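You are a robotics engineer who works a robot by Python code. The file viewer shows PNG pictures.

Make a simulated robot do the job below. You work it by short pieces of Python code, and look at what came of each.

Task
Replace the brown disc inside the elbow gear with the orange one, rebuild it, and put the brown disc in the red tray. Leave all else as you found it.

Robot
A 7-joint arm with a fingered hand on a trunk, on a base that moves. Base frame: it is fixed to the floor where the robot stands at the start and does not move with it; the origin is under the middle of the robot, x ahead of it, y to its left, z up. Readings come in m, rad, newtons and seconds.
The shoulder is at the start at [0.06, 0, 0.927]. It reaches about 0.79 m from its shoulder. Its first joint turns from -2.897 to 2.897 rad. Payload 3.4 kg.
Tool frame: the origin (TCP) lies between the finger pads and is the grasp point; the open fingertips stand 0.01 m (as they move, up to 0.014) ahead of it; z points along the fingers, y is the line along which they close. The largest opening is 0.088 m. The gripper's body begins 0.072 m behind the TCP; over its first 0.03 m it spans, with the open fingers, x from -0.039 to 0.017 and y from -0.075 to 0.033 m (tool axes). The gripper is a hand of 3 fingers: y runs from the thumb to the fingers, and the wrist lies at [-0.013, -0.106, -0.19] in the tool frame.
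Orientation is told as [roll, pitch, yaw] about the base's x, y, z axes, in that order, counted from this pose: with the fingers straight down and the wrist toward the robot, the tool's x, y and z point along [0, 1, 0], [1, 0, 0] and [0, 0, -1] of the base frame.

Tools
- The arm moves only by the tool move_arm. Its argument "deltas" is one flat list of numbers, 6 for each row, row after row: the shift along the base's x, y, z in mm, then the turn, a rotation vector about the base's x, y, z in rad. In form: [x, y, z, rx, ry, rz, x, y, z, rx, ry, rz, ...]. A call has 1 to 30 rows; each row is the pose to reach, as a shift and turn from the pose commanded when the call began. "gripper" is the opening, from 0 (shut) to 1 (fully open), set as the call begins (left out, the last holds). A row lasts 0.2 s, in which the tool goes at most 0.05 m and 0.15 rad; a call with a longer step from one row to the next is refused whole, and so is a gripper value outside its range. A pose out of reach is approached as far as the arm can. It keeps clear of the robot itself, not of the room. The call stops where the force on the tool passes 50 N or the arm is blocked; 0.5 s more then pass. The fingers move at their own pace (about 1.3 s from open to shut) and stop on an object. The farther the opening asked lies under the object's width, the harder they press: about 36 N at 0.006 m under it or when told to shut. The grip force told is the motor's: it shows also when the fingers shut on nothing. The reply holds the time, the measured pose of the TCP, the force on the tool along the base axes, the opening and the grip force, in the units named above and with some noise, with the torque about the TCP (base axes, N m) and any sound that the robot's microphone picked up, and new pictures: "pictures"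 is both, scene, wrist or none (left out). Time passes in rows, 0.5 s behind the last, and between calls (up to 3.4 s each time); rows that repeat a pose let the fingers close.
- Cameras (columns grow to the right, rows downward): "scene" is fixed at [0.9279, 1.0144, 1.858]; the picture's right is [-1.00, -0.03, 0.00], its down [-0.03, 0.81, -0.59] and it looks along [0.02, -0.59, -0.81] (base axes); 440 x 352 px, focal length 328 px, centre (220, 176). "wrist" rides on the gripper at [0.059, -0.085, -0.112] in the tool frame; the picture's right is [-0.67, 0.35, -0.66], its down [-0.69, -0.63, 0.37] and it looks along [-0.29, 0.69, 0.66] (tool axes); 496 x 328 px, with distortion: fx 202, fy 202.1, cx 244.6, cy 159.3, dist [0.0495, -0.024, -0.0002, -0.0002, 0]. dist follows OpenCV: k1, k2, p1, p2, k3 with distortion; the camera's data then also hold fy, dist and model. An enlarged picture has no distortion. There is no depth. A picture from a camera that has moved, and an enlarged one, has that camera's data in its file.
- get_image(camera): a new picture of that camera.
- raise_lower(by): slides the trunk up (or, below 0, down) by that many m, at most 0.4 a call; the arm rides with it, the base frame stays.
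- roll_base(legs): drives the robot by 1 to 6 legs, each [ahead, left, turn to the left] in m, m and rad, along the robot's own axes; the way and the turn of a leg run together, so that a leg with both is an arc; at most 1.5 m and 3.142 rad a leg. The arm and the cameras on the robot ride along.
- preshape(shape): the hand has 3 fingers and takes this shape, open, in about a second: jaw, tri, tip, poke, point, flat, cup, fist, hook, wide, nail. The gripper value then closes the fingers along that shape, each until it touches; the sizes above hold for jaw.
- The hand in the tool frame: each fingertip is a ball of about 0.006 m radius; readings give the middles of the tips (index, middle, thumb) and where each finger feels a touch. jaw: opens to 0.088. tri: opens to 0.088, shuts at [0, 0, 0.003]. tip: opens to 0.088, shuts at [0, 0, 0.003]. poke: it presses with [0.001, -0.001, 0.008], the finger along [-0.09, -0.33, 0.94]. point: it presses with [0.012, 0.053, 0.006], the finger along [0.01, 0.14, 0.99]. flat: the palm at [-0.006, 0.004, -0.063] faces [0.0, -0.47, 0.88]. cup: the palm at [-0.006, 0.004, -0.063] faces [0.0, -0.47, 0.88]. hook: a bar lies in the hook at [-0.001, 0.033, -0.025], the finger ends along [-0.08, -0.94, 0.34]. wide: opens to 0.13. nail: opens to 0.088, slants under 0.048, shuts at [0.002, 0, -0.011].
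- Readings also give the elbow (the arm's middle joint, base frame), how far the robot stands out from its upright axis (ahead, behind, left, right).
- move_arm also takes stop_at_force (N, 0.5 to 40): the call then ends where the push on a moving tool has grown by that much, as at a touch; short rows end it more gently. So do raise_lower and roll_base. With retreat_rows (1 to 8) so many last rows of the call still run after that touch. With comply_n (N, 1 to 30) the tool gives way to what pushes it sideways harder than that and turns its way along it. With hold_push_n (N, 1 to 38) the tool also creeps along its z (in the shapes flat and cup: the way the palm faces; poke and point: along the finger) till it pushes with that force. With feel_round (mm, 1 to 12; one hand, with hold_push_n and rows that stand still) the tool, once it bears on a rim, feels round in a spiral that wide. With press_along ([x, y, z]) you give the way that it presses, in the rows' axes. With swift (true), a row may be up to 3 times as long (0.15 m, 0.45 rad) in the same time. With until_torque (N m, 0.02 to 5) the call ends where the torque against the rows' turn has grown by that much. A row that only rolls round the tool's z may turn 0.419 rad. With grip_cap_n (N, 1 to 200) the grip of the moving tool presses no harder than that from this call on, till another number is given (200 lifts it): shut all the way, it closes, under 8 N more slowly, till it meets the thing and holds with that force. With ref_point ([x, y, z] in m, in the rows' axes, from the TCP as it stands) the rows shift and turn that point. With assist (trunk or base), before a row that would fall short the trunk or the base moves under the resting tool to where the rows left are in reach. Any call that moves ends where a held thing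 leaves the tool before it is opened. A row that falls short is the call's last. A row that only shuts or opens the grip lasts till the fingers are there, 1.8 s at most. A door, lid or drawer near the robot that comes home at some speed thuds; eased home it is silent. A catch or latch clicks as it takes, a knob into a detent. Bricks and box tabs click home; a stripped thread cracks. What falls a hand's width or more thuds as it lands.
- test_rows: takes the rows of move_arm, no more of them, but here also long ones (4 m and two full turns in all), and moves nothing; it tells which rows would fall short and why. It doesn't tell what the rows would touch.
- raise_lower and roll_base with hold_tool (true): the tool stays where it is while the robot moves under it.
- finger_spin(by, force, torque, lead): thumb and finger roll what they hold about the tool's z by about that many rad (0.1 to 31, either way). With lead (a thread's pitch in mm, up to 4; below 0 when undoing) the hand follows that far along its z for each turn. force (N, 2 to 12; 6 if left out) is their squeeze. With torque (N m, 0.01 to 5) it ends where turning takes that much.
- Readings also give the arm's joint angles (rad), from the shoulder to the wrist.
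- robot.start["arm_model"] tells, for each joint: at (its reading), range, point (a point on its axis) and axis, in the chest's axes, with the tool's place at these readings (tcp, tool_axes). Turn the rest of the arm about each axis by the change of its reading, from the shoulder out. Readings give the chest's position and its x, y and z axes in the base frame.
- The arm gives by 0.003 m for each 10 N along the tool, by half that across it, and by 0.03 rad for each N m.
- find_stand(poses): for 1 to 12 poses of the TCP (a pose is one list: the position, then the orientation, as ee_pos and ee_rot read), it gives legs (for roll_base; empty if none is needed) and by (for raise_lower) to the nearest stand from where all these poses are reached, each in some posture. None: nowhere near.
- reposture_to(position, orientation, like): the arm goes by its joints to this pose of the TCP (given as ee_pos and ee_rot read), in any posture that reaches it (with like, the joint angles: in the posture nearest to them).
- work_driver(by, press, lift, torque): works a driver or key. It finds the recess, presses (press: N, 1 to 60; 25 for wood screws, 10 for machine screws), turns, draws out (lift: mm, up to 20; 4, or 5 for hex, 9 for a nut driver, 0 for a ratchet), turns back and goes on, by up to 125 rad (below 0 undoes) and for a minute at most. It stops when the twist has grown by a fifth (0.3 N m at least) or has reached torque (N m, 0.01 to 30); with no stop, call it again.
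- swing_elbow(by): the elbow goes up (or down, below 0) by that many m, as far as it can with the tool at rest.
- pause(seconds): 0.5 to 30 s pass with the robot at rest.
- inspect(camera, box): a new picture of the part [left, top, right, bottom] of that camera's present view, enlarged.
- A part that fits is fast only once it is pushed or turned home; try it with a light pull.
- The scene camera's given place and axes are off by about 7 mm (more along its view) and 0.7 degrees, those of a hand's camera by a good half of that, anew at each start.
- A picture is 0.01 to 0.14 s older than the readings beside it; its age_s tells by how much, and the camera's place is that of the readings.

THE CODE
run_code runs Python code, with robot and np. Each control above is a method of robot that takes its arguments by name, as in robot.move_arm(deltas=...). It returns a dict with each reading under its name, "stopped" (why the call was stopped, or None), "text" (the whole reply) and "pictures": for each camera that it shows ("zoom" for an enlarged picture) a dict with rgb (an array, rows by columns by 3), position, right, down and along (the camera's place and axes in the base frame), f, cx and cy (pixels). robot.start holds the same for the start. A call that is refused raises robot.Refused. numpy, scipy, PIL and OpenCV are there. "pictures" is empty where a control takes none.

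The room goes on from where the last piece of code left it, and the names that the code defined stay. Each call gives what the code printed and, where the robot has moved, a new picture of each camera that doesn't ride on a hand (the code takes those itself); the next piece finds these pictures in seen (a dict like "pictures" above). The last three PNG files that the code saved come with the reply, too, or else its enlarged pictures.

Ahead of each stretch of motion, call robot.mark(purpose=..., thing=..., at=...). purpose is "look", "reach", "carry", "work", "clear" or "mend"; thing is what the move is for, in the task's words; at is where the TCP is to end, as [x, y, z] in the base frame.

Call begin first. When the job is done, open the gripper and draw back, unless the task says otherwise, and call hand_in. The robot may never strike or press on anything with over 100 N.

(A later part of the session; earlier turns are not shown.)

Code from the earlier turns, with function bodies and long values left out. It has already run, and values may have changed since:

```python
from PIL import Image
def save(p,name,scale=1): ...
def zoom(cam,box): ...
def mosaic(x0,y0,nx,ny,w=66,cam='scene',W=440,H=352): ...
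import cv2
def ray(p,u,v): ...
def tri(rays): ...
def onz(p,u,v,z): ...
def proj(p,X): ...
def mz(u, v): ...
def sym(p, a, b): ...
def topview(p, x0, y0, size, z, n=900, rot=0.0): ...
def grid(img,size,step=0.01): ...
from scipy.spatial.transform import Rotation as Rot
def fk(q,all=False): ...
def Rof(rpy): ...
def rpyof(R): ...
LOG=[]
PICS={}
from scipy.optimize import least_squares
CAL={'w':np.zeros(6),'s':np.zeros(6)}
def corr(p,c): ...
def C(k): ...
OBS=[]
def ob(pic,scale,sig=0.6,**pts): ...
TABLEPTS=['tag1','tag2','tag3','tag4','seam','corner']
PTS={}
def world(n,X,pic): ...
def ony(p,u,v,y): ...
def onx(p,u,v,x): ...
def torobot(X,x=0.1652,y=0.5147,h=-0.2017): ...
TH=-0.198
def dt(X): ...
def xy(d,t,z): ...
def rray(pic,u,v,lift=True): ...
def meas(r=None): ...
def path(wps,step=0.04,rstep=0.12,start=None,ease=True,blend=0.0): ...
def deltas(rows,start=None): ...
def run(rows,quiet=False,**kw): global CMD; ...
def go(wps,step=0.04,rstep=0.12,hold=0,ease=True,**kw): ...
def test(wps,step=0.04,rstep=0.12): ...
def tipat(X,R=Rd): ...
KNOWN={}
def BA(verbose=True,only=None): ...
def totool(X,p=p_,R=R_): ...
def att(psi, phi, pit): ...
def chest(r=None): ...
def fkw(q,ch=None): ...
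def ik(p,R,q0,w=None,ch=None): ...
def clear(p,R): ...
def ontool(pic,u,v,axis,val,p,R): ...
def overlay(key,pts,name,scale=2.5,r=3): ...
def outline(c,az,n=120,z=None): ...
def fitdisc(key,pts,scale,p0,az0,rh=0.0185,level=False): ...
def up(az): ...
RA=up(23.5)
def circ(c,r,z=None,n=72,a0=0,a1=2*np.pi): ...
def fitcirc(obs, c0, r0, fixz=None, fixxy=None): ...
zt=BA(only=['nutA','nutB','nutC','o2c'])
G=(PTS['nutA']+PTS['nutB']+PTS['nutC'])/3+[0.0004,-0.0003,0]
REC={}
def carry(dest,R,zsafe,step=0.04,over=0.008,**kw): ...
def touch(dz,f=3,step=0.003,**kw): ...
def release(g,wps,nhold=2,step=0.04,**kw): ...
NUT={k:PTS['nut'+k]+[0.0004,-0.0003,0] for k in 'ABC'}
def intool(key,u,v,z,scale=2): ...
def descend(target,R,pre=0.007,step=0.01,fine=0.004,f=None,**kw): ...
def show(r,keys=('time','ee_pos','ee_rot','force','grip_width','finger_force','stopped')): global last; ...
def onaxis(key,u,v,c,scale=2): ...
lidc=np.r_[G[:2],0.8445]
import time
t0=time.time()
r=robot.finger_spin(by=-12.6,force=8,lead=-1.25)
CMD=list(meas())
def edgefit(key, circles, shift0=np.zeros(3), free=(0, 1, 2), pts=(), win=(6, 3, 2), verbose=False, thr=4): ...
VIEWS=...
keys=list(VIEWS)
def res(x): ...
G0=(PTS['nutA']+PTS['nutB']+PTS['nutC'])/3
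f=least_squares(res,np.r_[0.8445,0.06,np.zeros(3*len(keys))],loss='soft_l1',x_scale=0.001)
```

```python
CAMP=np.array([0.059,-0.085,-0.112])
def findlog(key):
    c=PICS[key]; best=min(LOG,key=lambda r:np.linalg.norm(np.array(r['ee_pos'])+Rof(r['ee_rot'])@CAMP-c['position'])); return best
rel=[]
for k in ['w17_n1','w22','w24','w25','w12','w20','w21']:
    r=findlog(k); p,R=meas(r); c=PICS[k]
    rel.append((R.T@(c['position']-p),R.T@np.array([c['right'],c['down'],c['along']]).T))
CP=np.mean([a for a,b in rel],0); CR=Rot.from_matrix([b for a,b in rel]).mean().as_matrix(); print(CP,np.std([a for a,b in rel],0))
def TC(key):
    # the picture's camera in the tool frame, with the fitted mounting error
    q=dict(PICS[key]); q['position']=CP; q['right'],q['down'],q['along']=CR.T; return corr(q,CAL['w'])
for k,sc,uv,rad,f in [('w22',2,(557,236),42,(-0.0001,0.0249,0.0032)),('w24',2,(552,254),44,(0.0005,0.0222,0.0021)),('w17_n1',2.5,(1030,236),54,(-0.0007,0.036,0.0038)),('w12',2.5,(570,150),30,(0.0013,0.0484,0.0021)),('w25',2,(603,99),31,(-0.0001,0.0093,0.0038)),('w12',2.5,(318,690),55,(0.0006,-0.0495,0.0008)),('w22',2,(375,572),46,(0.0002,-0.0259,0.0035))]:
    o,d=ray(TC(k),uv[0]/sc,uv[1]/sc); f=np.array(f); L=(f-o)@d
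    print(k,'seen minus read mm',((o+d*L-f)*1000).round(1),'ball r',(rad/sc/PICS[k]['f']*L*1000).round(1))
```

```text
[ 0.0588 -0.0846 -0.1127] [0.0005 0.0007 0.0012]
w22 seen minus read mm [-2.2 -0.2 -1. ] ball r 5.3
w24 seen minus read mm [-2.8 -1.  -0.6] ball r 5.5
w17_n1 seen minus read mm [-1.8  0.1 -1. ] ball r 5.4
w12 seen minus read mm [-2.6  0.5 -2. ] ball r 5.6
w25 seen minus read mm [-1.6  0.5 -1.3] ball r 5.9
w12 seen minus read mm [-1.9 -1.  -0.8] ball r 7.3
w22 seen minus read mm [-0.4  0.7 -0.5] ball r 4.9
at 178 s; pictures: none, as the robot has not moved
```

```python
rel=[]
for k in ['w4','w6','w5','w17','w12','w22','w24','w1','w2','w3','w15']:
    r=findlog(k); p,R=meas(r); c=PICS[k]
    rel.append((R.T@(c['position']-p),R.T@np.array([c['right'],c['down'],c['along']]).T))
CP=np.median([a for a,b in rel],0); CR=Rot.from_matrix([b for a,b in rel]).mean().as_matrix(); print(CP,np.std([a for a,b in rel],0))
TOBS=[('w22',2,(557,236),(-0.0001,0.0249,0.0032)),('w24',2,(552,254),(0.0005,0.0222,0.0021)),('w17_n1',2.5,(1030,236),(-0.0007,0.036,0.0038)),('w12',2.5,(570,150),(0.0013,0.0484,0.0021)),('w25',2,(603,99),(-0.0001,0.0093,0.0038)),('w12',2.5,(318,690),(0.0006,-0.0495,0.0008)),('w7_or',2.5,(596,272),(0.0109,0.0521,-0.0004)),('w6_or',2.5,(596,272),(0.0114,0.0536,-0.0006)),('w17',2.5,(537,617),(0.0009,-0.0374,0.0028))]
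OBS[:]=[o for o in OBS if not (o[0][0]=='w' and o[1].startswith('tip'))]
ob('w24_g',2.5,nutB=(1003,793),plate1=(359,47)); ob('w24_all',2,0.6,seam=(137,176)); ob('w20',2.5,nutA=(236,212)); ob('w22',2,nutA=(395,403))
def BA(only=()):
    names=sorted({o[1] for o in OBS}); grp=sorted({o[0].split('_')[0] for o in OBS if o[0][0]=='w'})
    x0=[PTS[n] if n in PTS else tri([ray(C(o[0]),o[2],o[3]) for o in OBS if o[1]==n])[0] for n in names]
    x0=np.r_[CAL['w'],CAL['s'],zt,np.zeros(6*len(grp)),np.ravel(x0)]; ng=13+6*len(grp)
    byp={}
    for i,o in enumerate(OBS): byp.setdefault(o[0],[]).append(i)
    UV=np.array([o[2:4] for o in OBS]);SG=np.array([o[4] for o in OBS])
    def res(x):
        P={n:x[ng+3*i:ng+3*i+3] for i,n in enumerate(names)}; E=np.zeros((len(OBS),2))
        for pic,idx in byp.items():
            if pic[0]=='w':
                g=grp.index(pic.split('_')[0]); cam=corr(PICS[pic],x[:6]+x[13+6*g:19+6*g])
            else: cam=corr(PICS[pic],x[6:12])
            E[idx]=proj(cam,np.array([world(OBS[i][1],P[OBS[i][1]],pic) for i in idx]))
        out=list(((E-UV)/SG[:,None]).ravel())
        out+=list(x[:3]/0.003)+list(x[3:6]/0.006)+list(x[6:9]/0.008)+list(x[9:12]/0.012)
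        out+=list(x[13:ng]/np.tile([.0012]*3+[.002]*3,len(grp)))
        out+=[(P[n][2]-x[12])/0.0005 for n in TABLEPTS if n in P]+[(x[12]-0.7622)/0.001]
        for n,(X,s) in KNOWN.items():
            if n in P: out+=list((P[n]-X)/(s*1.5))
        out+=[(P['B_f1'][1]+P['B_f2'][1])/0.001]
        for k,sc,uv,f in TOBS:
            q=dict(PICS[k]); q['position']=CP; q['right'],q['down'],q['along']=CR.T; q=corr(q,x[:6])
            o,d=ray(q,uv[0]/sc,uv[1]/sc); f=np.array(f); out+=list((o+d*((f-o)@d)-f)/0.0006)
        return np.array(out)
    s=least_squares(res,x0,loss='soft_l1',x_scale=0.001,max_nfev=25); x=s.x;CAL['w']=x[:6];CAL['s']=x[6:12]
    for i,n in enumerate(names): PTS[n]=x[ng+3*i:ng+3*i+3]
    print('w',x[:6],'s',x[6:12],'table',x[12]); print({n:PTS[n] for n in only})
    print({g:(x[13+6*i:16+6*i]*1000).round(1) for i,g in enumerate(grp)}); print((res(x)[-3*len(TOBS):]*0.6).round(1))
    return x[12]
zt=BA(['nutA','nutB','nutC','o2c'])
G0=(PTS['nutA']+PTS['nutB']+PTS['nutC'])/3
def res(x):
    zl,rl=x[:2]; out=[]
    for i,k in enumerate(keys):
        sc,rim,P=VIEWS[k]; s=x[2+3*i:5+3*i]; cam=C(k)
        for u,v in rim:
            X=onz(cam,u/sc,v/sc,zl+s[2])-s; out.append((np.linalg.norm(X[:2]-G0[:2])-rl)/(0.0002 if k[0]=='w' else 0.0004))
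        for n,uv in P.items(): out+=list((proj(cam,PTS[n]+s)[0]-np.array(uv)/sc)/(0.5 if n[0]=='n' else 2))
        out+=list(s/0.004)
    return out
f=least_squares(res,np.r_[0.8445,0.06,np.zeros(3*len(keys))],loss='soft_l1',x_scale=0.001); print(f.x[:2],{k:(f.x[2+3*i:5+3*i]*1000).round(1) for i,k in enumerate(keys)})
```

```text
[ 0.0596 -0.0844 -0.1128] [0.0009 0.0007 0.0012]
w [-0.0025 -0.0004  0.004  -0.006   0.0062  0.0034] s [ 0.0037  0.0004 -0.0098 -0.0063 -0.0087  0.0042] table 0.7618292350178387
{'nutA': array([ 0.5276, -0.0279,  0.8598]), 'nutB': array([ 0.5882, -0.0945,  0.8602]), 'nutC': array([ 0.5002, -0.1137,  0.86  ]), 'o2c': array([ 0.6221, -0.299 ,  0.77  ])}
{'w0': array([ 1.7, -0.6,  0.2]), 'w1': array([ 0.5, -0. ,  0.1]), 'w17': array([-0.4, -0.5, -0. ]), 'w2': array([-0.1, -0. ,  1.1]), 'w20': array([-0.7,  0.3, -0.2]), 'w22': array([ 0.4, -0.1,  0.1]), 'w24': array([-1.1, -0.7, -0.4]), 'w3': array([0.4, 0.5, 0.2]), 'w5': array([0.5, 0.4, 0.1]), 'w6': array([ 0.3, -0. , -0.9]), 'w7': array([-0.1, -0.3,  0.1])}
[-0.2  0.1 -0.2 -0.9 -0.7  0.1  0.1  0.3 -0.3 -0.7  0.7 -1.2  0.4  0.8 -0.5 -0.1 -0.5  0.1  1.1 -0.1  0.6  0.4 -1.   1.4 -0.1  0.3 -0.2]
[0.8441 0.0599] {'w17_g': array([-0. , -0.5, -0.3]), 'w20': array([ 0.7, -0.3, -0.2]), 'w22': array([-0.4,  0.1, -0.2]), 'w24_g': array([ 1.5, -0.5,  0.4]), 'w25': array([ 2. , -0.7,  0.5]), 's_17': array([-0. ,  0.3,  0.1])}
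at 178 s; pictures: none, as the robot has not moved
```

```python
CP=np.array([0.059,-0.085,-0.112])
ZL=f.x[0]
for k,cmd in [('w17_g',(0.5375,-0.0794,0.895)),('w20',(0.5389,-0.0800,0.8840)),('w22',(0.5272,-0.0292,0.878)),('w24_g',None),('w25',None)]:
    s=f.x[2+3*keys.index(k):5+3*keys.index(k)]; c=PICS[k]
    R=np.array([c['right'],c['down'],c['along']]).T@CR.T
    pc_=c['position']-R@CP; true=pc_-s; ee=np.array(findlog(k)['ee_pos'])
    print(k,'true',true,'cam-true',((pc_-true)*1000).round(1),'ee-true',((ee-true)*1000).round(1),'cmd-true',None if cmd is None else ((cmd-true)*1000).round(1))
```

```text
w17_g true [ 0.5366 -0.0784  0.8953] cam-true [-0.  -0.5 -0.3] ee-true [-0.5 -1.2 -2.5] cmd-true [ 0.9 -1.  -0.3]
w20 true [ 0.539  -0.0798  0.8841] cam-true [ 0.7 -0.3 -0.2] ee-true [-0.2 -1.1 -1.5] cmd-true [-0.1 -0.2 -0.1]
w22 true [ 0.5271 -0.0288  0.8792] cam-true [-0.4  0.1 -0.2] ee-true [-2.  -0.4 -0.2] cmd-true [ 0.1 -0.4 -1.2]
w24_g true [ 0.5276 -0.026   0.8627] cam-true [ 1.5 -0.5  0.4] ee-true [ 0.6 -0.6 -1.6] cmd-true None
w25 true [ 0.525  -0.0253  0.87  ] cam-true [ 2.  -0.7  0.5] ee-true [ 1.  -1.2  0.4] cmd-true None
at 178 s; pictures: none, as the robot has not moved
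```

```python
EEB=np.array([-0.0004,-0.0009,-0.0011])
def campose():
    c=robot.get_image(camera='wrist')['pictures']['wrist']
    R=np.array([c['right'],c['down'],c['along']]).T@CR.T; u_,_,vt=np.linalg.svd(R); R=u_@vt
    return c['position']-R@CP,R
def est():
    p,R=meas(); pc_,Rc=campose()
    return 0.35*(p-EEB)+0.65*pc_, Rot.from_matrix([R,Rc]).mean().as_matrix()
def run(rows,vertical=False,**kw):
    global CMD
    r=robot.move_arm(deltas=deltas(rows),**kw); show(r)
    if r['stopped'] and vertical and 'hold_push_n' not in kw and 'comply_n' not in kw:
        CMD=[np.r_[rows[-1][0][:2],est()[0][2]],rows[-1][1].copy()]
    elif r['stopped'] or 'hold_push_n' in kw or 'comply_n' in kw: CMD=list(est())
    else: CMD=[rows[-1][0].copy(),rows[-1][1].copy()]
    p,R=est(); print('    est',p,'est-cmd mm',((p-rows[-1][0])*1000).round(1),'rot',Rot.from_matrix(R@rows[-1][1].T).as_rotvec().round(3))
    return r
def touch(dz,f=3,step=0.003,**kw):
    return run(path([(CMD[0]+[0,0,-dz],CMD[1])],step,ease=False),vertical=True,stop_at_force=f,**kw)
def azof(R): y=R[:,1]; return np.degrees(np.arctan2(y[1],y[0])-TH)
def rollrows(p,R,ang,rate=0.35):
    n=int(np.ceil(abs(ang)/rate))+1; w=np.ones(n); w[0]=w[-1]=0.5; u=np.cumsum(w)/w.sum()*ang
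    return [(p,R@Rot.from_euler('z',-a).as_matrix()) for a in u]
NUT={k:PTS['nut'+k].copy() for k in 'ABC'}
CMD=[np.array([0.5255,-0.0255,0.8702]),est()[1]]
az0=azof(CMD[1]); print(az0)
pn=np.r_[NUT['A'][:2],0.873]
rows=[(pn,up(az0))]*2+rollrows(pn,up(az0),np.radians(-80-az0))+[(pn-[0,0,0.007],up(-80)),(pn-[0,0,0.012],up(-80))]
t=robot.test_rows(deltas=deltas(rows)); print(t['text'])
if 'fall short' not in t['text']:
    robot.mark(purpose='mend',thing='left thumb nut of the elbow gear',at=list(rows[-1][0]))
    r=run(rows,gripper=0.39); print(r['joint angles'],dt(r['elbow']))
    PICS['w26']=zoom('wrist',[170,140,310,240]); save(PICS['w26'],'a.png',1.5)
    print(proj(TC('w26'),[0,0,-0.0014])*1.5)
```

```text
138.97999955502956
would fall short: row 12, 13, 14, 15, 16 (row 12: joint 6, 7 at its end (1 is at the shoulder); short by 0.002 m and 1.745 rad; another posture of the arm reaches the last pose; with assist the robot looks for a place from which the rows are in reach)
fingertips at the last pose, as now bent (base frame): [[0.528, -0.039, 0.856], [0.522, -0.026, 0.907], [0.529, -0.017, 0.857]]
at 178 s; pictures: scene
```

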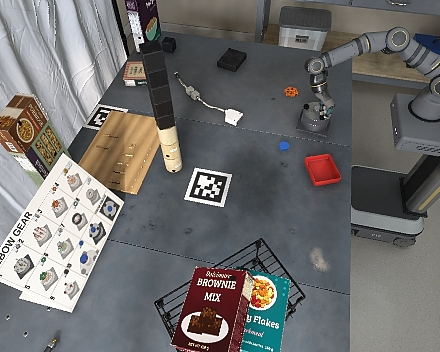

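```python
print(last['joint angles'],dt(last['elbow']))
for a in (-70,-60,-45,-30,-10):
    rows=[(pn,up(az0))]*2+rollrows(pn,up(az0),np.radians(a-az0))
    print(a,robot.test_rows(deltas=deltas(rows))['text'].split('\n')[0][:150])
for a in (160,180,200):
    rows=[(pn,up(az0))]*2+rollrows(pn,up(az0),np.radians(a-az0))
    print(a,robot.test_rows(deltas=deltas(rows))['text'].split('\n')[0][:150])
q=np.array(last['joint angles'])
for a in range(140,-90,-20):
    q,e,_=ik(pn,up(a),q); print(a,q.round(2),round(e,4))
```

```text
[0.349, 1.086, 0.89, 1.126, -0.216, 1.529, -2.047] [ 0.3264 -0.1023  1.1328]
-70 would fall short: row 12, 13, 14 (row 12: joint 6, 7 at its end (1 is at the shoulder); short by 0.001 m and 1.885 rad; another posture of the arm rea
-60 would fall short: row 12, 13 (row 12: joint 6, 7 at its end (1 is at the shoulder); short by 0.002 m and 1.745 rad; another posture of the arm reaches
-45 would fall short: row 13 (row 13: joint 6, 7 at its end (1 is at the shoulder); short by 0.002 m and 1.798 rad; another posture of the arm reaches the
-30 every row is in reach
-10 every row is in reach
160 every row is in reach
180 every row is in reach
200 every row is in reach
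140 [ 0.34  1.09  0.89  1.11 -0.22  1.56 -2.06] 0.0
120 [ 0.47  0.99  0.89  1.32 -0.1   1.29 -1.84] 0.0
100 [ 0.58  0.86  0.88  1.53  0.02  1.02 -1.64] 0.0
80 [ 0.65  0.73  0.87  1.73  0.14  0.73 -1.45] 0.0
60 [ 0.65  0.58  0.84  1.91  0.27  0.47 -1.24] 0.0
40 [ 0.52  0.43  0.71  2.04  0.37  0.24 -0.96] 0.0
20 [-0.06  0.29  0.17  2.12  0.36  0.1  -0.48] 0.0
0 [-1.04  0.39 -0.78  2.12  0.31  0.13  0.1 ] 0.0
-20 [-1.4   0.66 -1.14  2.05  0.37  0.32  0.53] 0.0
-40 [-1.47  0.89 -1.25  1.92  0.41  0.6   0.9 ] 0.0
-60 [-1.42  1.05 -1.28  1.75  0.44  0.9   1.22] 0.0
-80 [-1.32  1.16 -1.29  1.55  0.47  1.2   1.5 ] 0.0
at 178 s; pictures: scene
```

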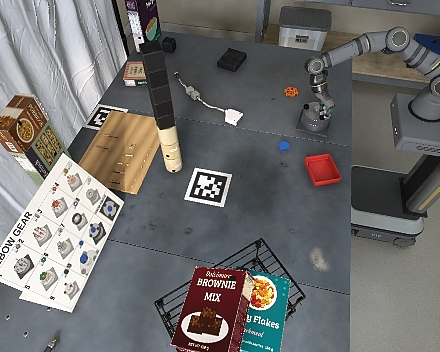

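```python
rows=[(pn,up(az0))]*2+rollrows(pn,up(az0),np.radians(10-az0))+[(pn-[0,0,0.007],up(10)),(pn-[0,0,0.012],up(10))]
robot.mark(purpose='mend',thing='left thumb nut of the elbow gear',at=list(rows[-1][0]))
r=run(rows,gripper=0.39); print(r['joint angles'],dt(r['elbow']))
PICS['w26']=zoom('wrist',[170,140,310,240]); save(PICS['w26'],'a.png',1.5)
print(proj(TC('w26'),[0,0,-0.0014])*1.5)
```

```text
time: 180.9 | ee_pos: [0.5274, -0.0277, 0.8614] | ee_rot: [0.001, -0.004, -0.018] | force: [-0.4, -0.4, -0.8] | grip_w: 0.0343 | finger: 0.0 | stoppe: None
    est [ 0.5289 -0.0277  0.8621] est-cmd mm [1.3 0.2 1.1] rot [ 0.    -0.004  0.005]
[-0.478, 0.326, -0.234, 2.121, 0.134, 0.056, -0.019] [ 0.2001 -0.0011  1.2654]
[[382.7728 277.1764]]
at 181 s; pictures: scene, a.png
```

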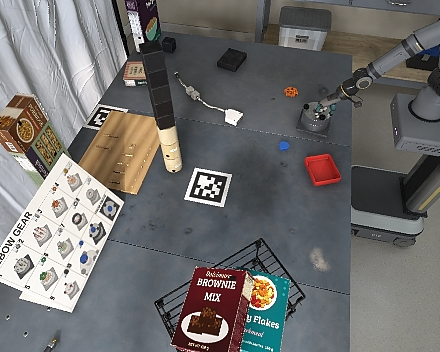

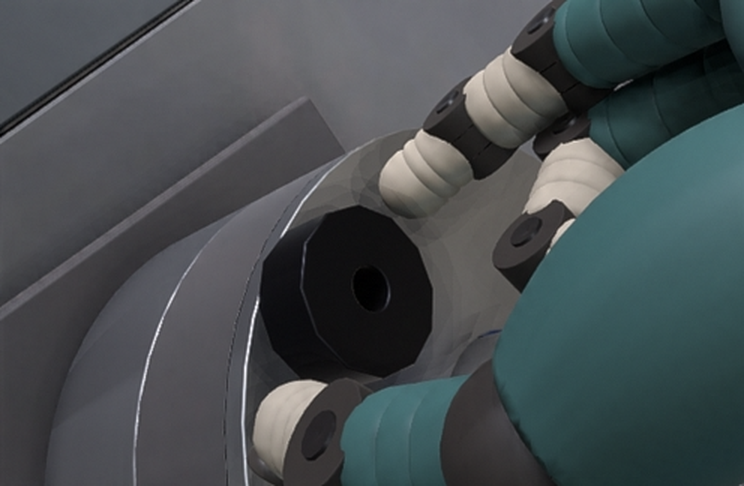

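```python
CMD[0]=CMD[0]+[0.0015,0,0.0014]
robot.mark(purpose='work',thing='left thumb nut of the elbow gear',at=[*NUT['A'][:2],0.861])
r=run([(np.r_[NUT['A'][:2],0.8605],up(10))])
def stroke(ang,cap=8,rate=0.25,**kw):
    p,R=CMD[0].copy(),CMD[1].copy()
    rows=[(p,R)]+rollrows(p,R,ang,rate)
    return run(rows,gripper=0.0,grip_cap_n=cap,**kw)
t0=time.time()
r=stroke(np.pi,comply_n=3); print(r['torque'],r['fingertips'],time.time()-t0)
PICS['w27']=zoom('wrist',[170,140,310,240]); save(PICS['w27'],'a.png',1.5)
PICS['s_27']=zoom('scene',[296,92,336,124]); save(PICS['s_27'],'b.png',1.5)
```

```text
time: 181.5 | ee_pos: [0.5276, -0.0275, 0.8575] | ee_rot: [0.001, -0.002, -0.018] | force: [0.5, -0.3, 0.0] | grip_w: 0.0343 | finger: 0.1 | stoppe: None
    est [ 0.5283 -0.0265  0.8595] est-cmd mm [ 0.7  1.3 -1. ] rot [-0.001 -0.003  0.005]
time: 185.4 | ee_pos: [0.527, -0.0301, 0.8596] | ee_rot: [-0.013, 0.009, 3.115] | force: [2.8, -3.1, 0.3] | grip_w: 0.0211 | finger: 8.4 | stoppe: None
    ['touch: [[0.0, 0.0121, 0.0029], -, [-0.0009, -0.0133, 0.0015]]']
    est [ 0.5273 -0.0301  0.8602] est-cmd mm [-0.3 -2.2 -0.3] rot [ 0.013 -0.009 -0.003]
[0.0, -0.02, -0.03] [[0.0013, 0.0145, 0.0031], [-0.0069, -0.0023, -0.0501], [0.0, -0.0178, 0.0037]] 17.883623361587524
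at 185 s; pictures: scene, a.png, b.png
```

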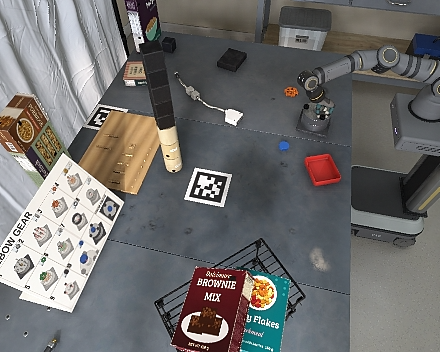

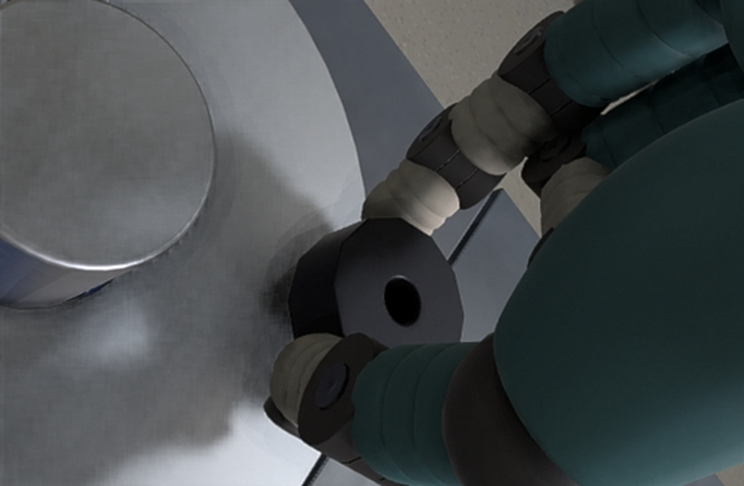

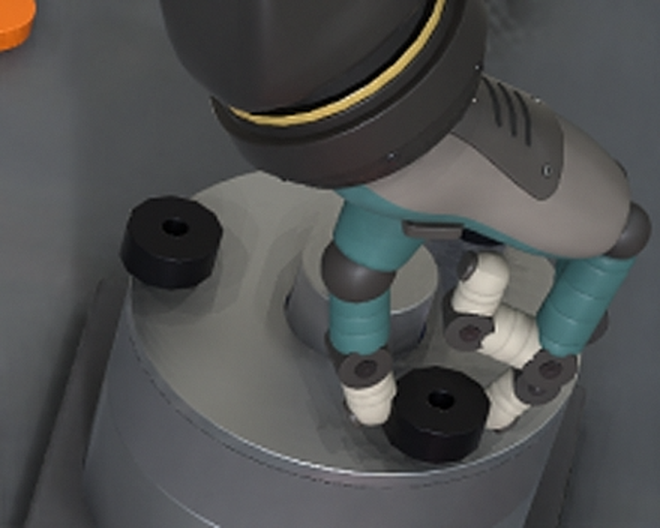

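```python
print(onaxis('s_27',440,398,PTS['nutA'],1.5))
r=run(path([(CMD[0]+[0,0,0.005],CMD[1])],0.0017,ease=False),vertical=True,stop_at_force=3); print(r['fingertips'])
PICS['s_28']=zoom('scene',[296,92,336,124]); save(PICS['s_28'],'b.png',1.5)
```

```text
(array([ 0.5278, -0.0279,  0.863 ]), np.float64(0.0003527101720115266))
time: 186.5 | ee_pos: [0.5285, -0.0319, 0.8587] | ee_rot: [-0.015, 0.01, 3.113] | force: [1.3, -2.0, -0.5] | grip_w: 0.0201 | finger: 7.8 | stoppe: stopped in row 3: the force on the tool changed by as much a
    ['touch: [[0.0003, 0.0119, 0.0034], -, [-0.0019, -0.0114, 0.0018]]']
    est [ 0.5289 -0.0314  0.8599] est-cmd mm [ 1.6 -1.3 -5.3] rot [ 0.002 -0.001 -0.002]
[[0.0013, 0.0145, 0.0031], [-0.0069, -0.0023, -0.0501], [-0.0009, -0.017, 0.0029]]
at 186 s; pictures: scene, b.png
```

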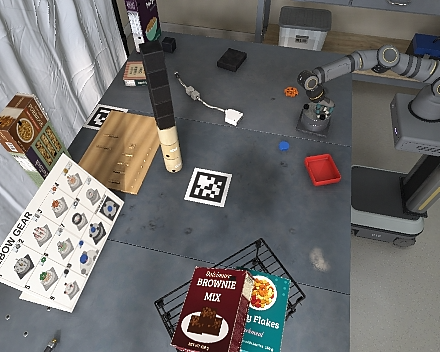

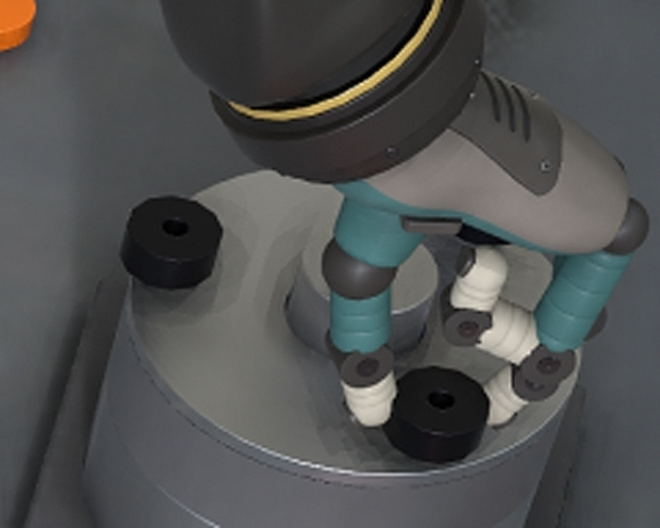

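```python
NS=[1]
def run(rows,vertical=False,free=True,quiet=False,**kw):
    global CMD,last
    r=robot.move_arm(deltas=deltas(rows),**kw)
    if quiet: last=r; LOG.append({k:v for k,v in r.items() if k!='pictures'})
    else: show(r)
    p,R=est(); dev=p-rows[-1][0]; drot=Rot.from_matrix(R@rows[-1][1].T).as_rotvec()
    special='hold_push_n' in kw or 'comply_n' in kw
    if r['stopped'] and vertical and not special:
        CMD=[np.r_[rows[-1][0][:2],p[2]],rows[-1][1].copy()]; NS[0]=min(NS[0],2)
    elif r['stopped'] or special: CMD=[p,R]; NS[0]=1
    else:
        k=1/(NS[0]+1) if free else 0; NS[0]=min(NS[0]+free,4)
        CMD=[rows[-1][0]+k*dev,Rot.from_rotvec(k*drot).as_matrix()@rows[-1][1]]
    if quiet: print('  t',r['time'],'F',r['force'],'w',r['grip_width'],'dev',(dev*1000).round(1),'STOP' if r['stopped'] else '',[l for l in r['text'].split('\n') if l.startswith('heard')])
    else: print('    est',p,'est-cmd mm',(dev*1000).round(1),'rot',drot.round(3))
    return r
def swingback(c,z,a_from,a_to,g=0.39):
    p=np.r_[c[:2],z]
    rows=[(p,up(a_from))]+rollrows(p,up(a_from),np.radians(a_to-a_from),0.38)
    return run(rows,gripper=g,quiet=True)
def turn(ang,cap=8,rate=0.28,**kw):
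    p,R=CMD[0].copy(),CMD[1].copy()
    return run([(p,R)]+rollrows(p,R,ang,rate),gripper=0.0,grip_cap_n=cap,free=False,quiet=True,**kw)
def pull(dz=0.005,f=3):
    return run(path([(CMD[0]+[0,0,dz],CMD[1])],0.0017,ease=False),vertical=True,stop_at_force=f,free=False,quiet=True)
CMD[0]=np.array([0.528,-0.0308,0.8600])
turnsA=2.55
for i in range(3):
    z=0.8598+turnsA*0.00125-0.0017
    robot.mark(purpose='work',thing='left thumb nut of the elbow gear',at=[*NUT['A'][:2],z])
    swingback(NUT['A'],z,190,10)
    if i==0:
        PICS['w29']=zoom('wrist',[170,140,310,240]); save(PICS['w29'],'a.png',1.5); print(proj(TC('w29'),[0,0,-0.0017])*1.5)
    r=turn(np.pi); turnsA+=0.5
    r=pull()
    if not r['stopped']: print('free after',turnsA); break
PICS['w30']=zoom('wrist',[170,140,310,240]); save(PICS['w30'],'b.png',1.5)
PICS['s_30']=zoom('scene',[296,92,336,124]); save(PICS['s_30'],'c.png',1.5)
```

```text
t 189.8 F [-0.2, 0.5, -0.3] w 0.0342 dev [ 0.   1.1 -0.1]  []
[[384.1044 276.682 ]]
  t 194.1 F [3.5, -1.7, 1.3] w 0.0203 dev [ 0.3 -0.3  0.1]  []
  t 195.4 F [3.2, -1.5, -0.6] w 0.0201 dev [ 0.9  0.5 -4.3] STOP []
  t 198.4 F [-0.2, 0.6, -0.6] w 0.0339 dev [-0.4  1.3  2.7]  []
  t 202.8 F [0.6, 1.2, 1.3] w 0.0216 dev [ 0.8 -0.1  0.8]  []
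  t 204.0 F [1.6, 0.4, -0.7] w 0.0217 dev [ 0.7  0.8 -3.7] STOP []
  t 207.2 F [0.6, 0.3, -0.2] w 0.0346 dev [-0.9  1.1  0.7]  []
  t 211.5 F [3.6, 0.3, 2.2] w 0.0231 dev [0.6 0.  0.1]  []
  t 212.6 F [2.1, 2.0, -1.5] w 0.0225 dev [ 2.   0.3 -4.4] STOP []
at 213 s; pictures: scene, a.png, b.png, c.png
```

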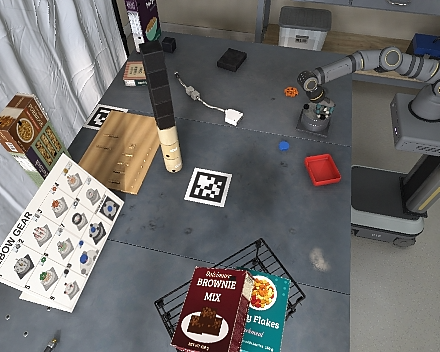

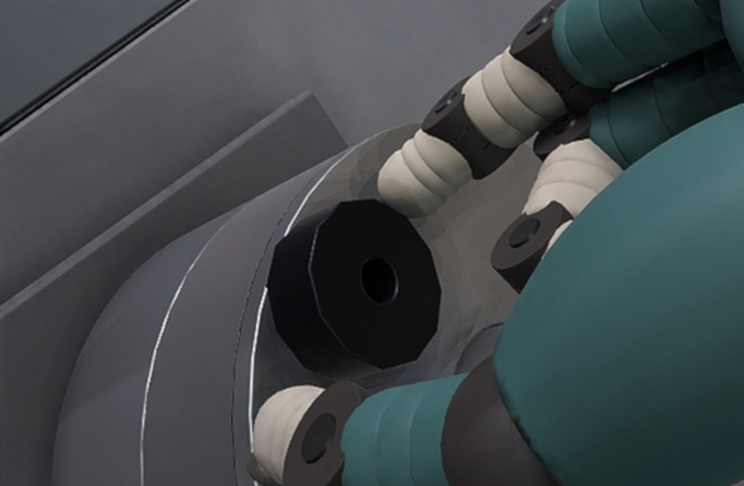

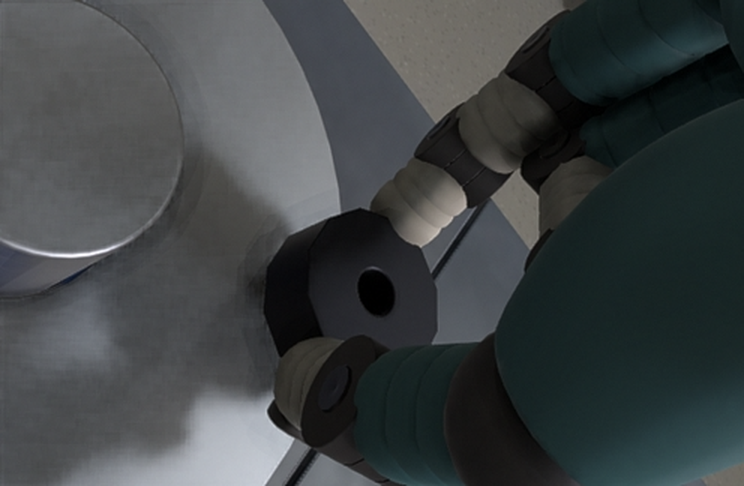

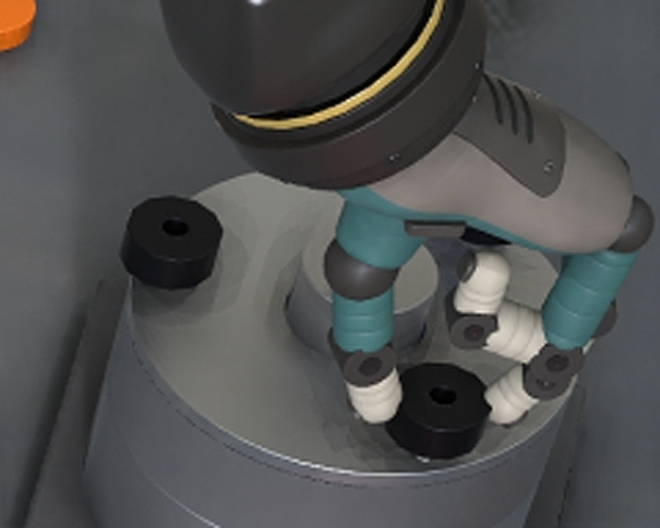

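```python
def darkblob(key,uv,rad):
    g=cv2.GaussianBlur(np.asarray(PICS[key]['rgb']).astype(np.float32).mean(2),(0,0),0.7)
    u,v=uv
    for it in range(3):
        Y,X=np.mgrid[:g.shape[0],:g.shape[1]]; m=(X+.5-u)**2+(Y+.5-v)**2<rad**2
        lo=np.percentile(g[m],3); hi=np.percentile(g[m],70); w=np.clip(((lo+hi)/2+0.15*(hi-lo)-g)/(0.3*(hi-lo)),0,1)*m
        u=(w*(X+.5)).sum()/w.sum(); v=(w*(Y+.5)).sum()/w.sum()
    return u,v,w.sum()
for k in ('s_25','s_27','s_28','s_30'):
    a=darkblob(k,(294,265),13); b=darkblob(k,(117,151),13)
    print(k,np.round(a,1),np.round(b,1),onaxis(k,a[0],a[1],PTS['nutA'],1),onaxis(k,b[0],b[1],PTS['nutB'],1)[0][2])
z=zoom('wrist',[195,165,275,220]); im=(np.asarray(z['rgb'])/255.)**0.55*255; Image.fromarray(im.astype(np.uint8)).resize((992,648),Image.LANCZOS).save('a.png')
im=np.hstack([np.asarray(PICS[k]['rgb'])[225:335,235:345] for k in ('s_25','s_28','s_30')]); Image.fromarray(((im/255.)**0.6*255).astype(np.uint8)).resize((1320,440),Image.LANCZOS).save('b.png')
```

```text
s_25 [294.3 268.1 151.2] [116.9 152.1 133.2] (array([ 0.5275, -0.0278,  0.8618]), np.float64(0.00031043213144310393)) 0.8598493287168439
s_27 [294.4 267.3 141.2] [116.8 152.1 132.1] (array([ 0.5275, -0.0278,  0.8622]), np.float64(0.00026314219803339264)) 0.8598248392563455
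s_28 [294.2 267.2 140.7] [116.8 152.1 132.1] (array([ 0.5275, -0.0278,  0.8622]), np.float64(0.00018862261871323152)) 0.8598405420487717
s_30 [295.3 264.3 137.1] [116.9 152.2 135.2] (array([ 0.5275, -0.0278,  0.8638]), np.float64(0.00021416855890783612)) 0.8598178007647042
at 213 s; pictures: a.png, b.png
```

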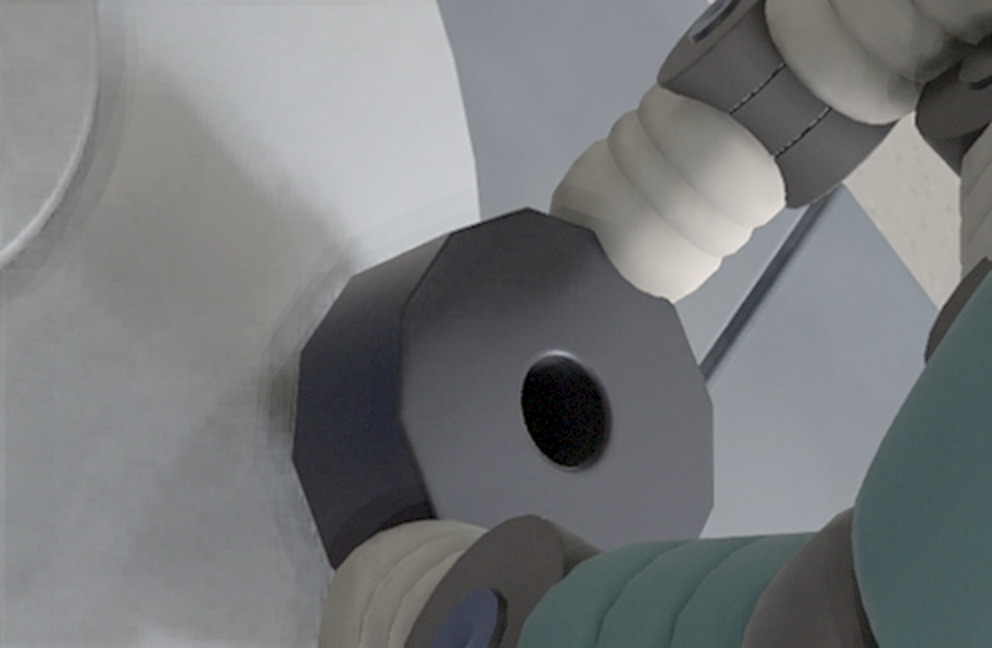

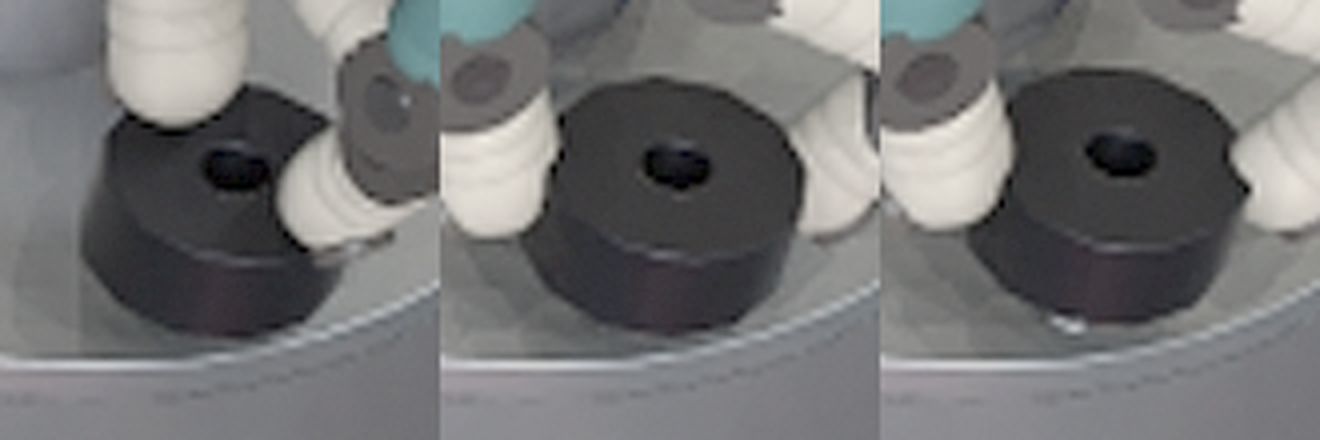

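```python
def nutz(k,zguess):
    PICS['s_n']=zoom('scene',[296,92,336,124]); uv=proj(C('s_n'),np.r_[NUT[k][:2],zguess-0.0003])[0]
    a=darkblob('s_n',uv,13); X,e=onaxis('s_n',a[0],a[1],NUT[k],1)
    return X[2]+0.00035,e,a[2]
top=0.8641; hist=[top]
for i in range(8):
    z=top-0.0022
    robot.mark(purpose='work',thing='left thumb nut of the elbow gear',at=[*NUT['A'][:2],z])
    swingback(NUT['A'],z,190,10)
    r=turn(np.pi); turnsA+=0.5
    new,e,area=nutz('A',top+0.0005); print('   turns',turnsA,'top %.4f'%new,'off axis %.4f'%e,round(area))
    hist.append(new); rise=new-top; top=new
    if rise<0.00022 or r['stopped'] or e>0.0008: break
PICS['w30']=zoom('wrist',[170,140,310,240]); save(PICS['w30'],'b.png',1.5)
save(PICS['s_n'],'c.png',1.5)
```

```text
t 215.7 F [-0.4, -1.0, 0.0] w 0.0333 dev [-1.   0.3 -0.7]  []
  t 219.8 F [0.8, 0.4, -0.3] w 0.0207 dev [0.4 0.2 1. ]  []
   turns 4.55 top 0.8651 off axis 0.0004 132
  t 222.9 F [0.1, -1.1, 0.0] w 0.0334 dev [ 0.1 -0.8  2.1]  []
  t 226.8 F [0.3, 2.4, 2.1] w 0.0201 dev [-1.3  1.4  0.3]  []
   turns 5.05 top 0.8672 off axis 0.0009 99
at 227 s; pictures: scene, b.png, c.png
```

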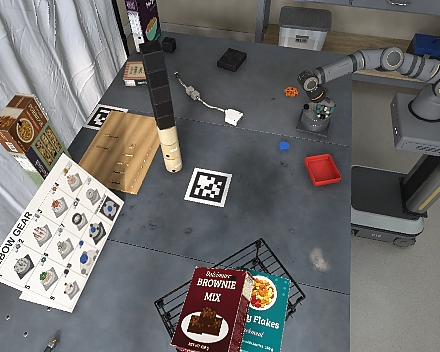

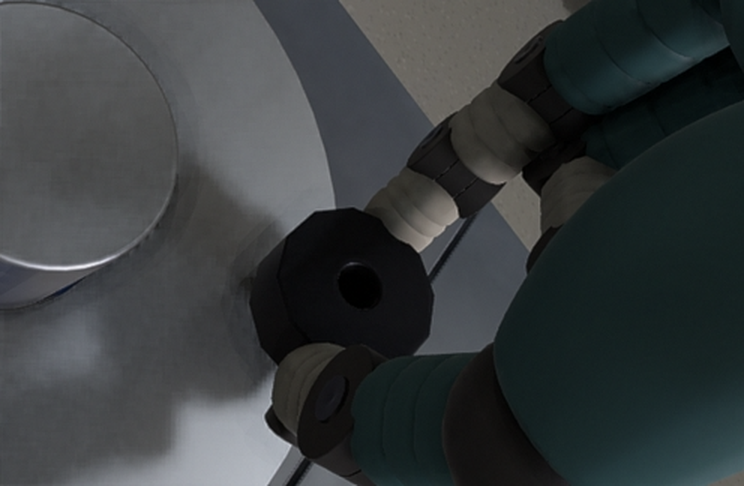

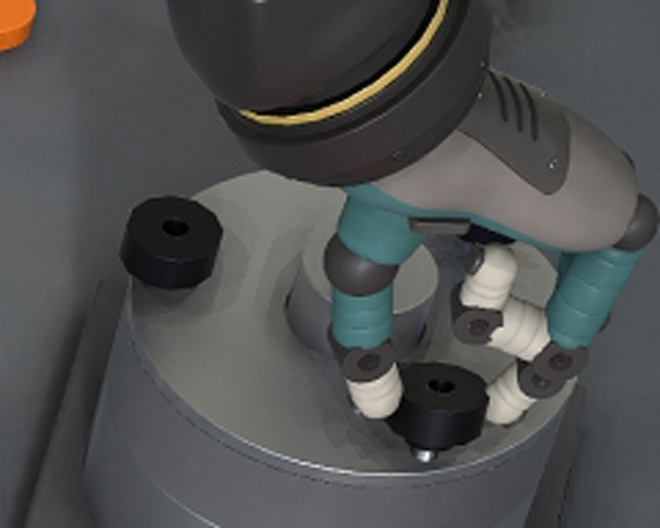

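```python
robot.mark(purpose='carry',thing='left thumb nut of the elbow gear',at=list(CMD[0]+[0,0,0.022]))
r=run(path([(CMD[0]+[0,0,0.022],CMD[1])],0.004,ease=False),vertical=True,stop_at_force=5)
PICS['w31']=zoom('wrist',[170,140,310,240]); im=(np.asarray(PICS['w31']['rgb'])/255.)**0.6*255; Image.fromarray(im.astype(np.uint8)).resize((992,648),Image.LANCZOS).save('a.png')
PICS['s_31']=zoom('scene',[300,94,336,122]); save(PICS['s_31'],'b.png',2)
```

```text
time: 228.6 | ee_pos: [0.5278, -0.0284, 0.8856] | ee_rot: [-0.004, -0.002, 3.117] | force: [-0.1, -0.2, 0.0] | grip_w: 0.0195 | finger: 8.0 | stoppe: None
    ['touch: [[0.0012, 0.011, 0.0037], -, [0.0019, -0.0136, 0.0016]]']
    est [ 0.5283 -0.0286  0.8868] est-cmd mm [ 0.7 -0.6  1.4] rot [ 0.004  0.001 -0.001]
at 229 s; pictures: scene, a.png, b.png
```

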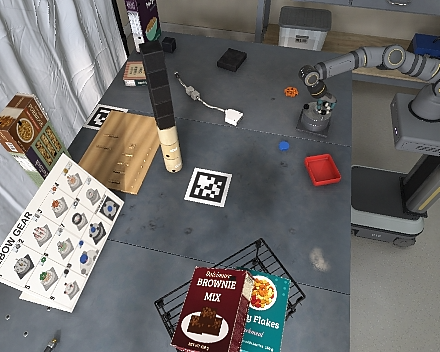

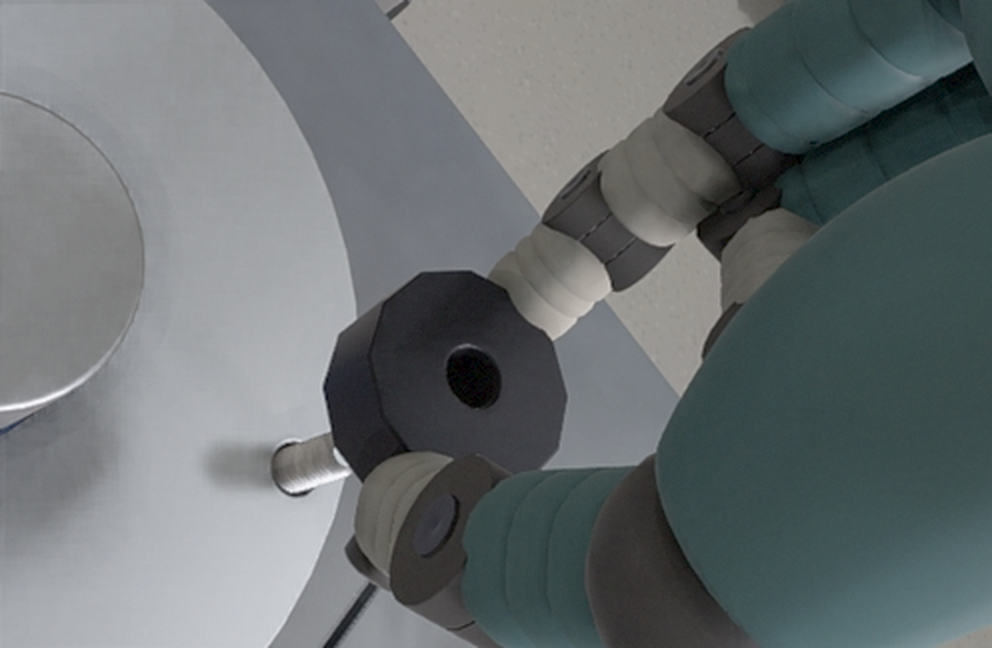

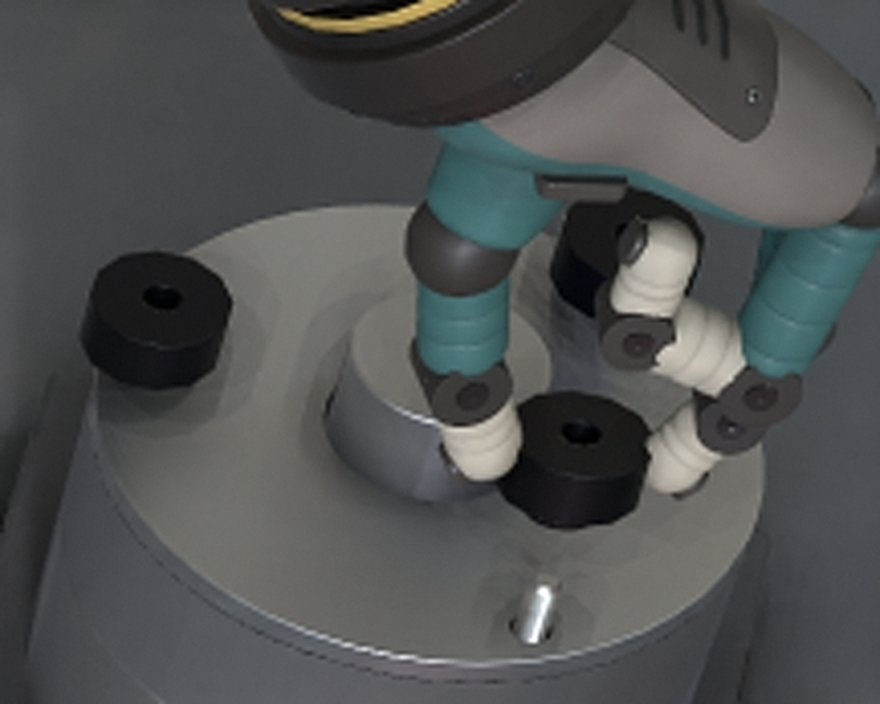

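```python
SPOT={'A':xy(0.58,0.185,0),'C':xy(0.52,0.175,0),'B':xy(0.46,0.165,0)}
def nut_to_table(k,az_from):
    d_=SPOT[k].copy(); p0=CMD[0].copy(); zs=max(0.885,p0[2])
    mid=(az_from+23.5)/2
    wps=[(np.r_[(p0+(d_-p0)*0.45)[:2],zs],up(mid)),(np.r_[(p0+(d_-p0)*0.92)[:2],zs-0.008],up(35)),(np.r_[d_[:2],0.85],RA),(np.r_[d_[:2],0.785],RA)]
    rows=path(wps,0.04,0.145); print(len(rows))
    robot.mark(purpose='carry',thing='thumb nut of the elbow gear',at=[*d_[:2],0.774])
    r=run(rows,quiet=True)
    r=touch(0.016,quiet=True); print(CMD[0],r['fingertips']); REC['nut'+k]=CMD[0].copy()
nut_to_table('A',190)
PICS['w32']=zoom('wrist',[170,140,310,240]); im=(np.asarray(PICS['w32']['rgb'])/255.)**0.6*255; Image.fromarray(im.astype(np.uint8)).resize((744,486),Image.LANCZOS).save('a.png')
uv=proj(C('s0'),CMD[0])[0]; PICS['s_32']=zoom('scene',[uv[0]-18,uv[1]-18,uv[0]+18,uv[1]+10]); save(PICS['s_32'],'b.png',1.5)
```

```text
23
  t 233.7 F [0.4, -0.2, -0.3] w 0.0195 dev [-1.1 -0.5  0.4]  []
  t 235.4 F [-0.4, -0.7, 0.7] w 0.0217 dev [ 0.5 -1.6  9.3] STOP []
[0.6048 0.0672 0.7784] [[0.001, 0.0137, 0.0035], [-0.0069, -0.002, -0.0494], [0.0013, -0.0178, 0.0019]]
at 235 s; pictures: scene, a.png, b.png
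```

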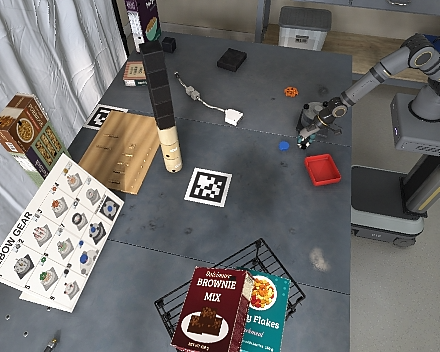

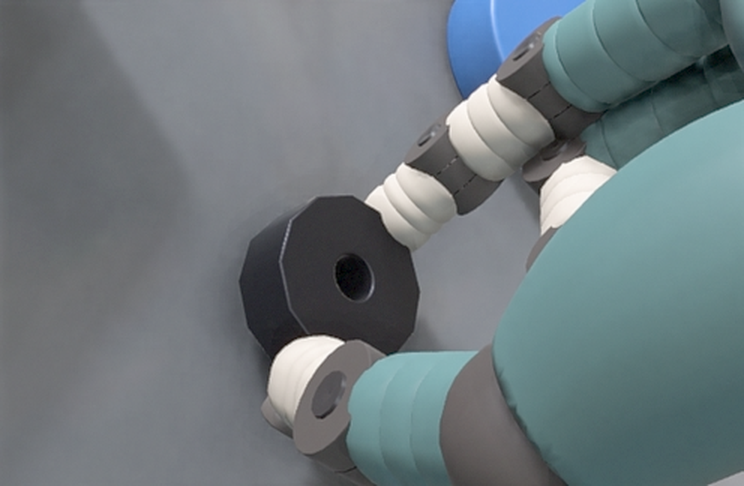

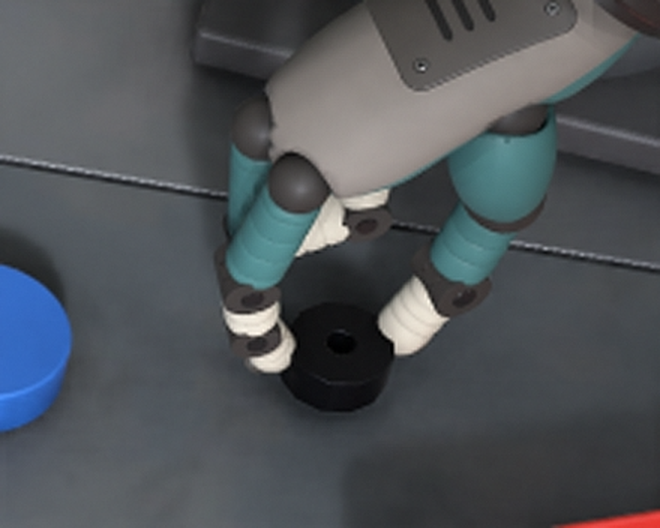

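```python
def to_nut(k,az):
    p0=CMD[0].copy(); c=NUT[k]
    robot.mark(purpose='clear',thing='thumb nut of the elbow gear',at=list(p0+[0,0,0.03]))
    release(0.39,[(p0+[0,0,0.03],CMD[1])],nhold=1,step=0.03,quiet=True)
    robot.mark(purpose='reach',thing='thumb nut of the elbow gear',at=[*c[:2],0.858])
    u=c-p0; u[2]=0; u/=np.linalg.norm(u)
    go([(np.r_[(p0+u*0.012)[:2],0.868],CMD[1]),(np.r_[(p0+u*0.045)[:2],0.889],CMD[1]),(np.r_[(c-u*0.015)[:2],0.888],up(az)),(np.r_[c[:2],0.877],up(az))],quiet=True)
def see_nut(k,top,key):
    PICS[key]=zoom('wrist',[170,140,310,240])
    cam=TC(key); t=CMD[1].T@(np.r_[NUT[k][:2],top]-CMD[0]); uv=proj(cam,t)[0]; print('expected',uv*1.5)
    im=(np.asarray(PICS[key]['rgb'])/255.)**0.7*255; im=np.array(Image.fromarray(im.astype(np.uint8)).resize((744,486),Image.LANCZOS))
    for u,v in proj(cam,(circ(np.r_[NUT[k][:2],top],0.0037,n=8)-CMD[0])@CMD[1])*1.5: cv2.circle(im,(int(u),int(v)),1,(0,255,0),-1)
    Image.fromarray(im).save('a.png')
to_nut('C',10); see_nut('C',0.86,'w33')
```

```text
t 237.6 F [0.0, 0.1, 0.2] w 0.0346 dev [ 1.8 -2.  -0.9]  []
  t 240.3 F [-0.5, 0.2, -0.1] w 0.0346 dev [-0.7  1.6  0.8]  []
expected [308.9508 306.0209]
at 240 s; pictures: scene, a.png
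```

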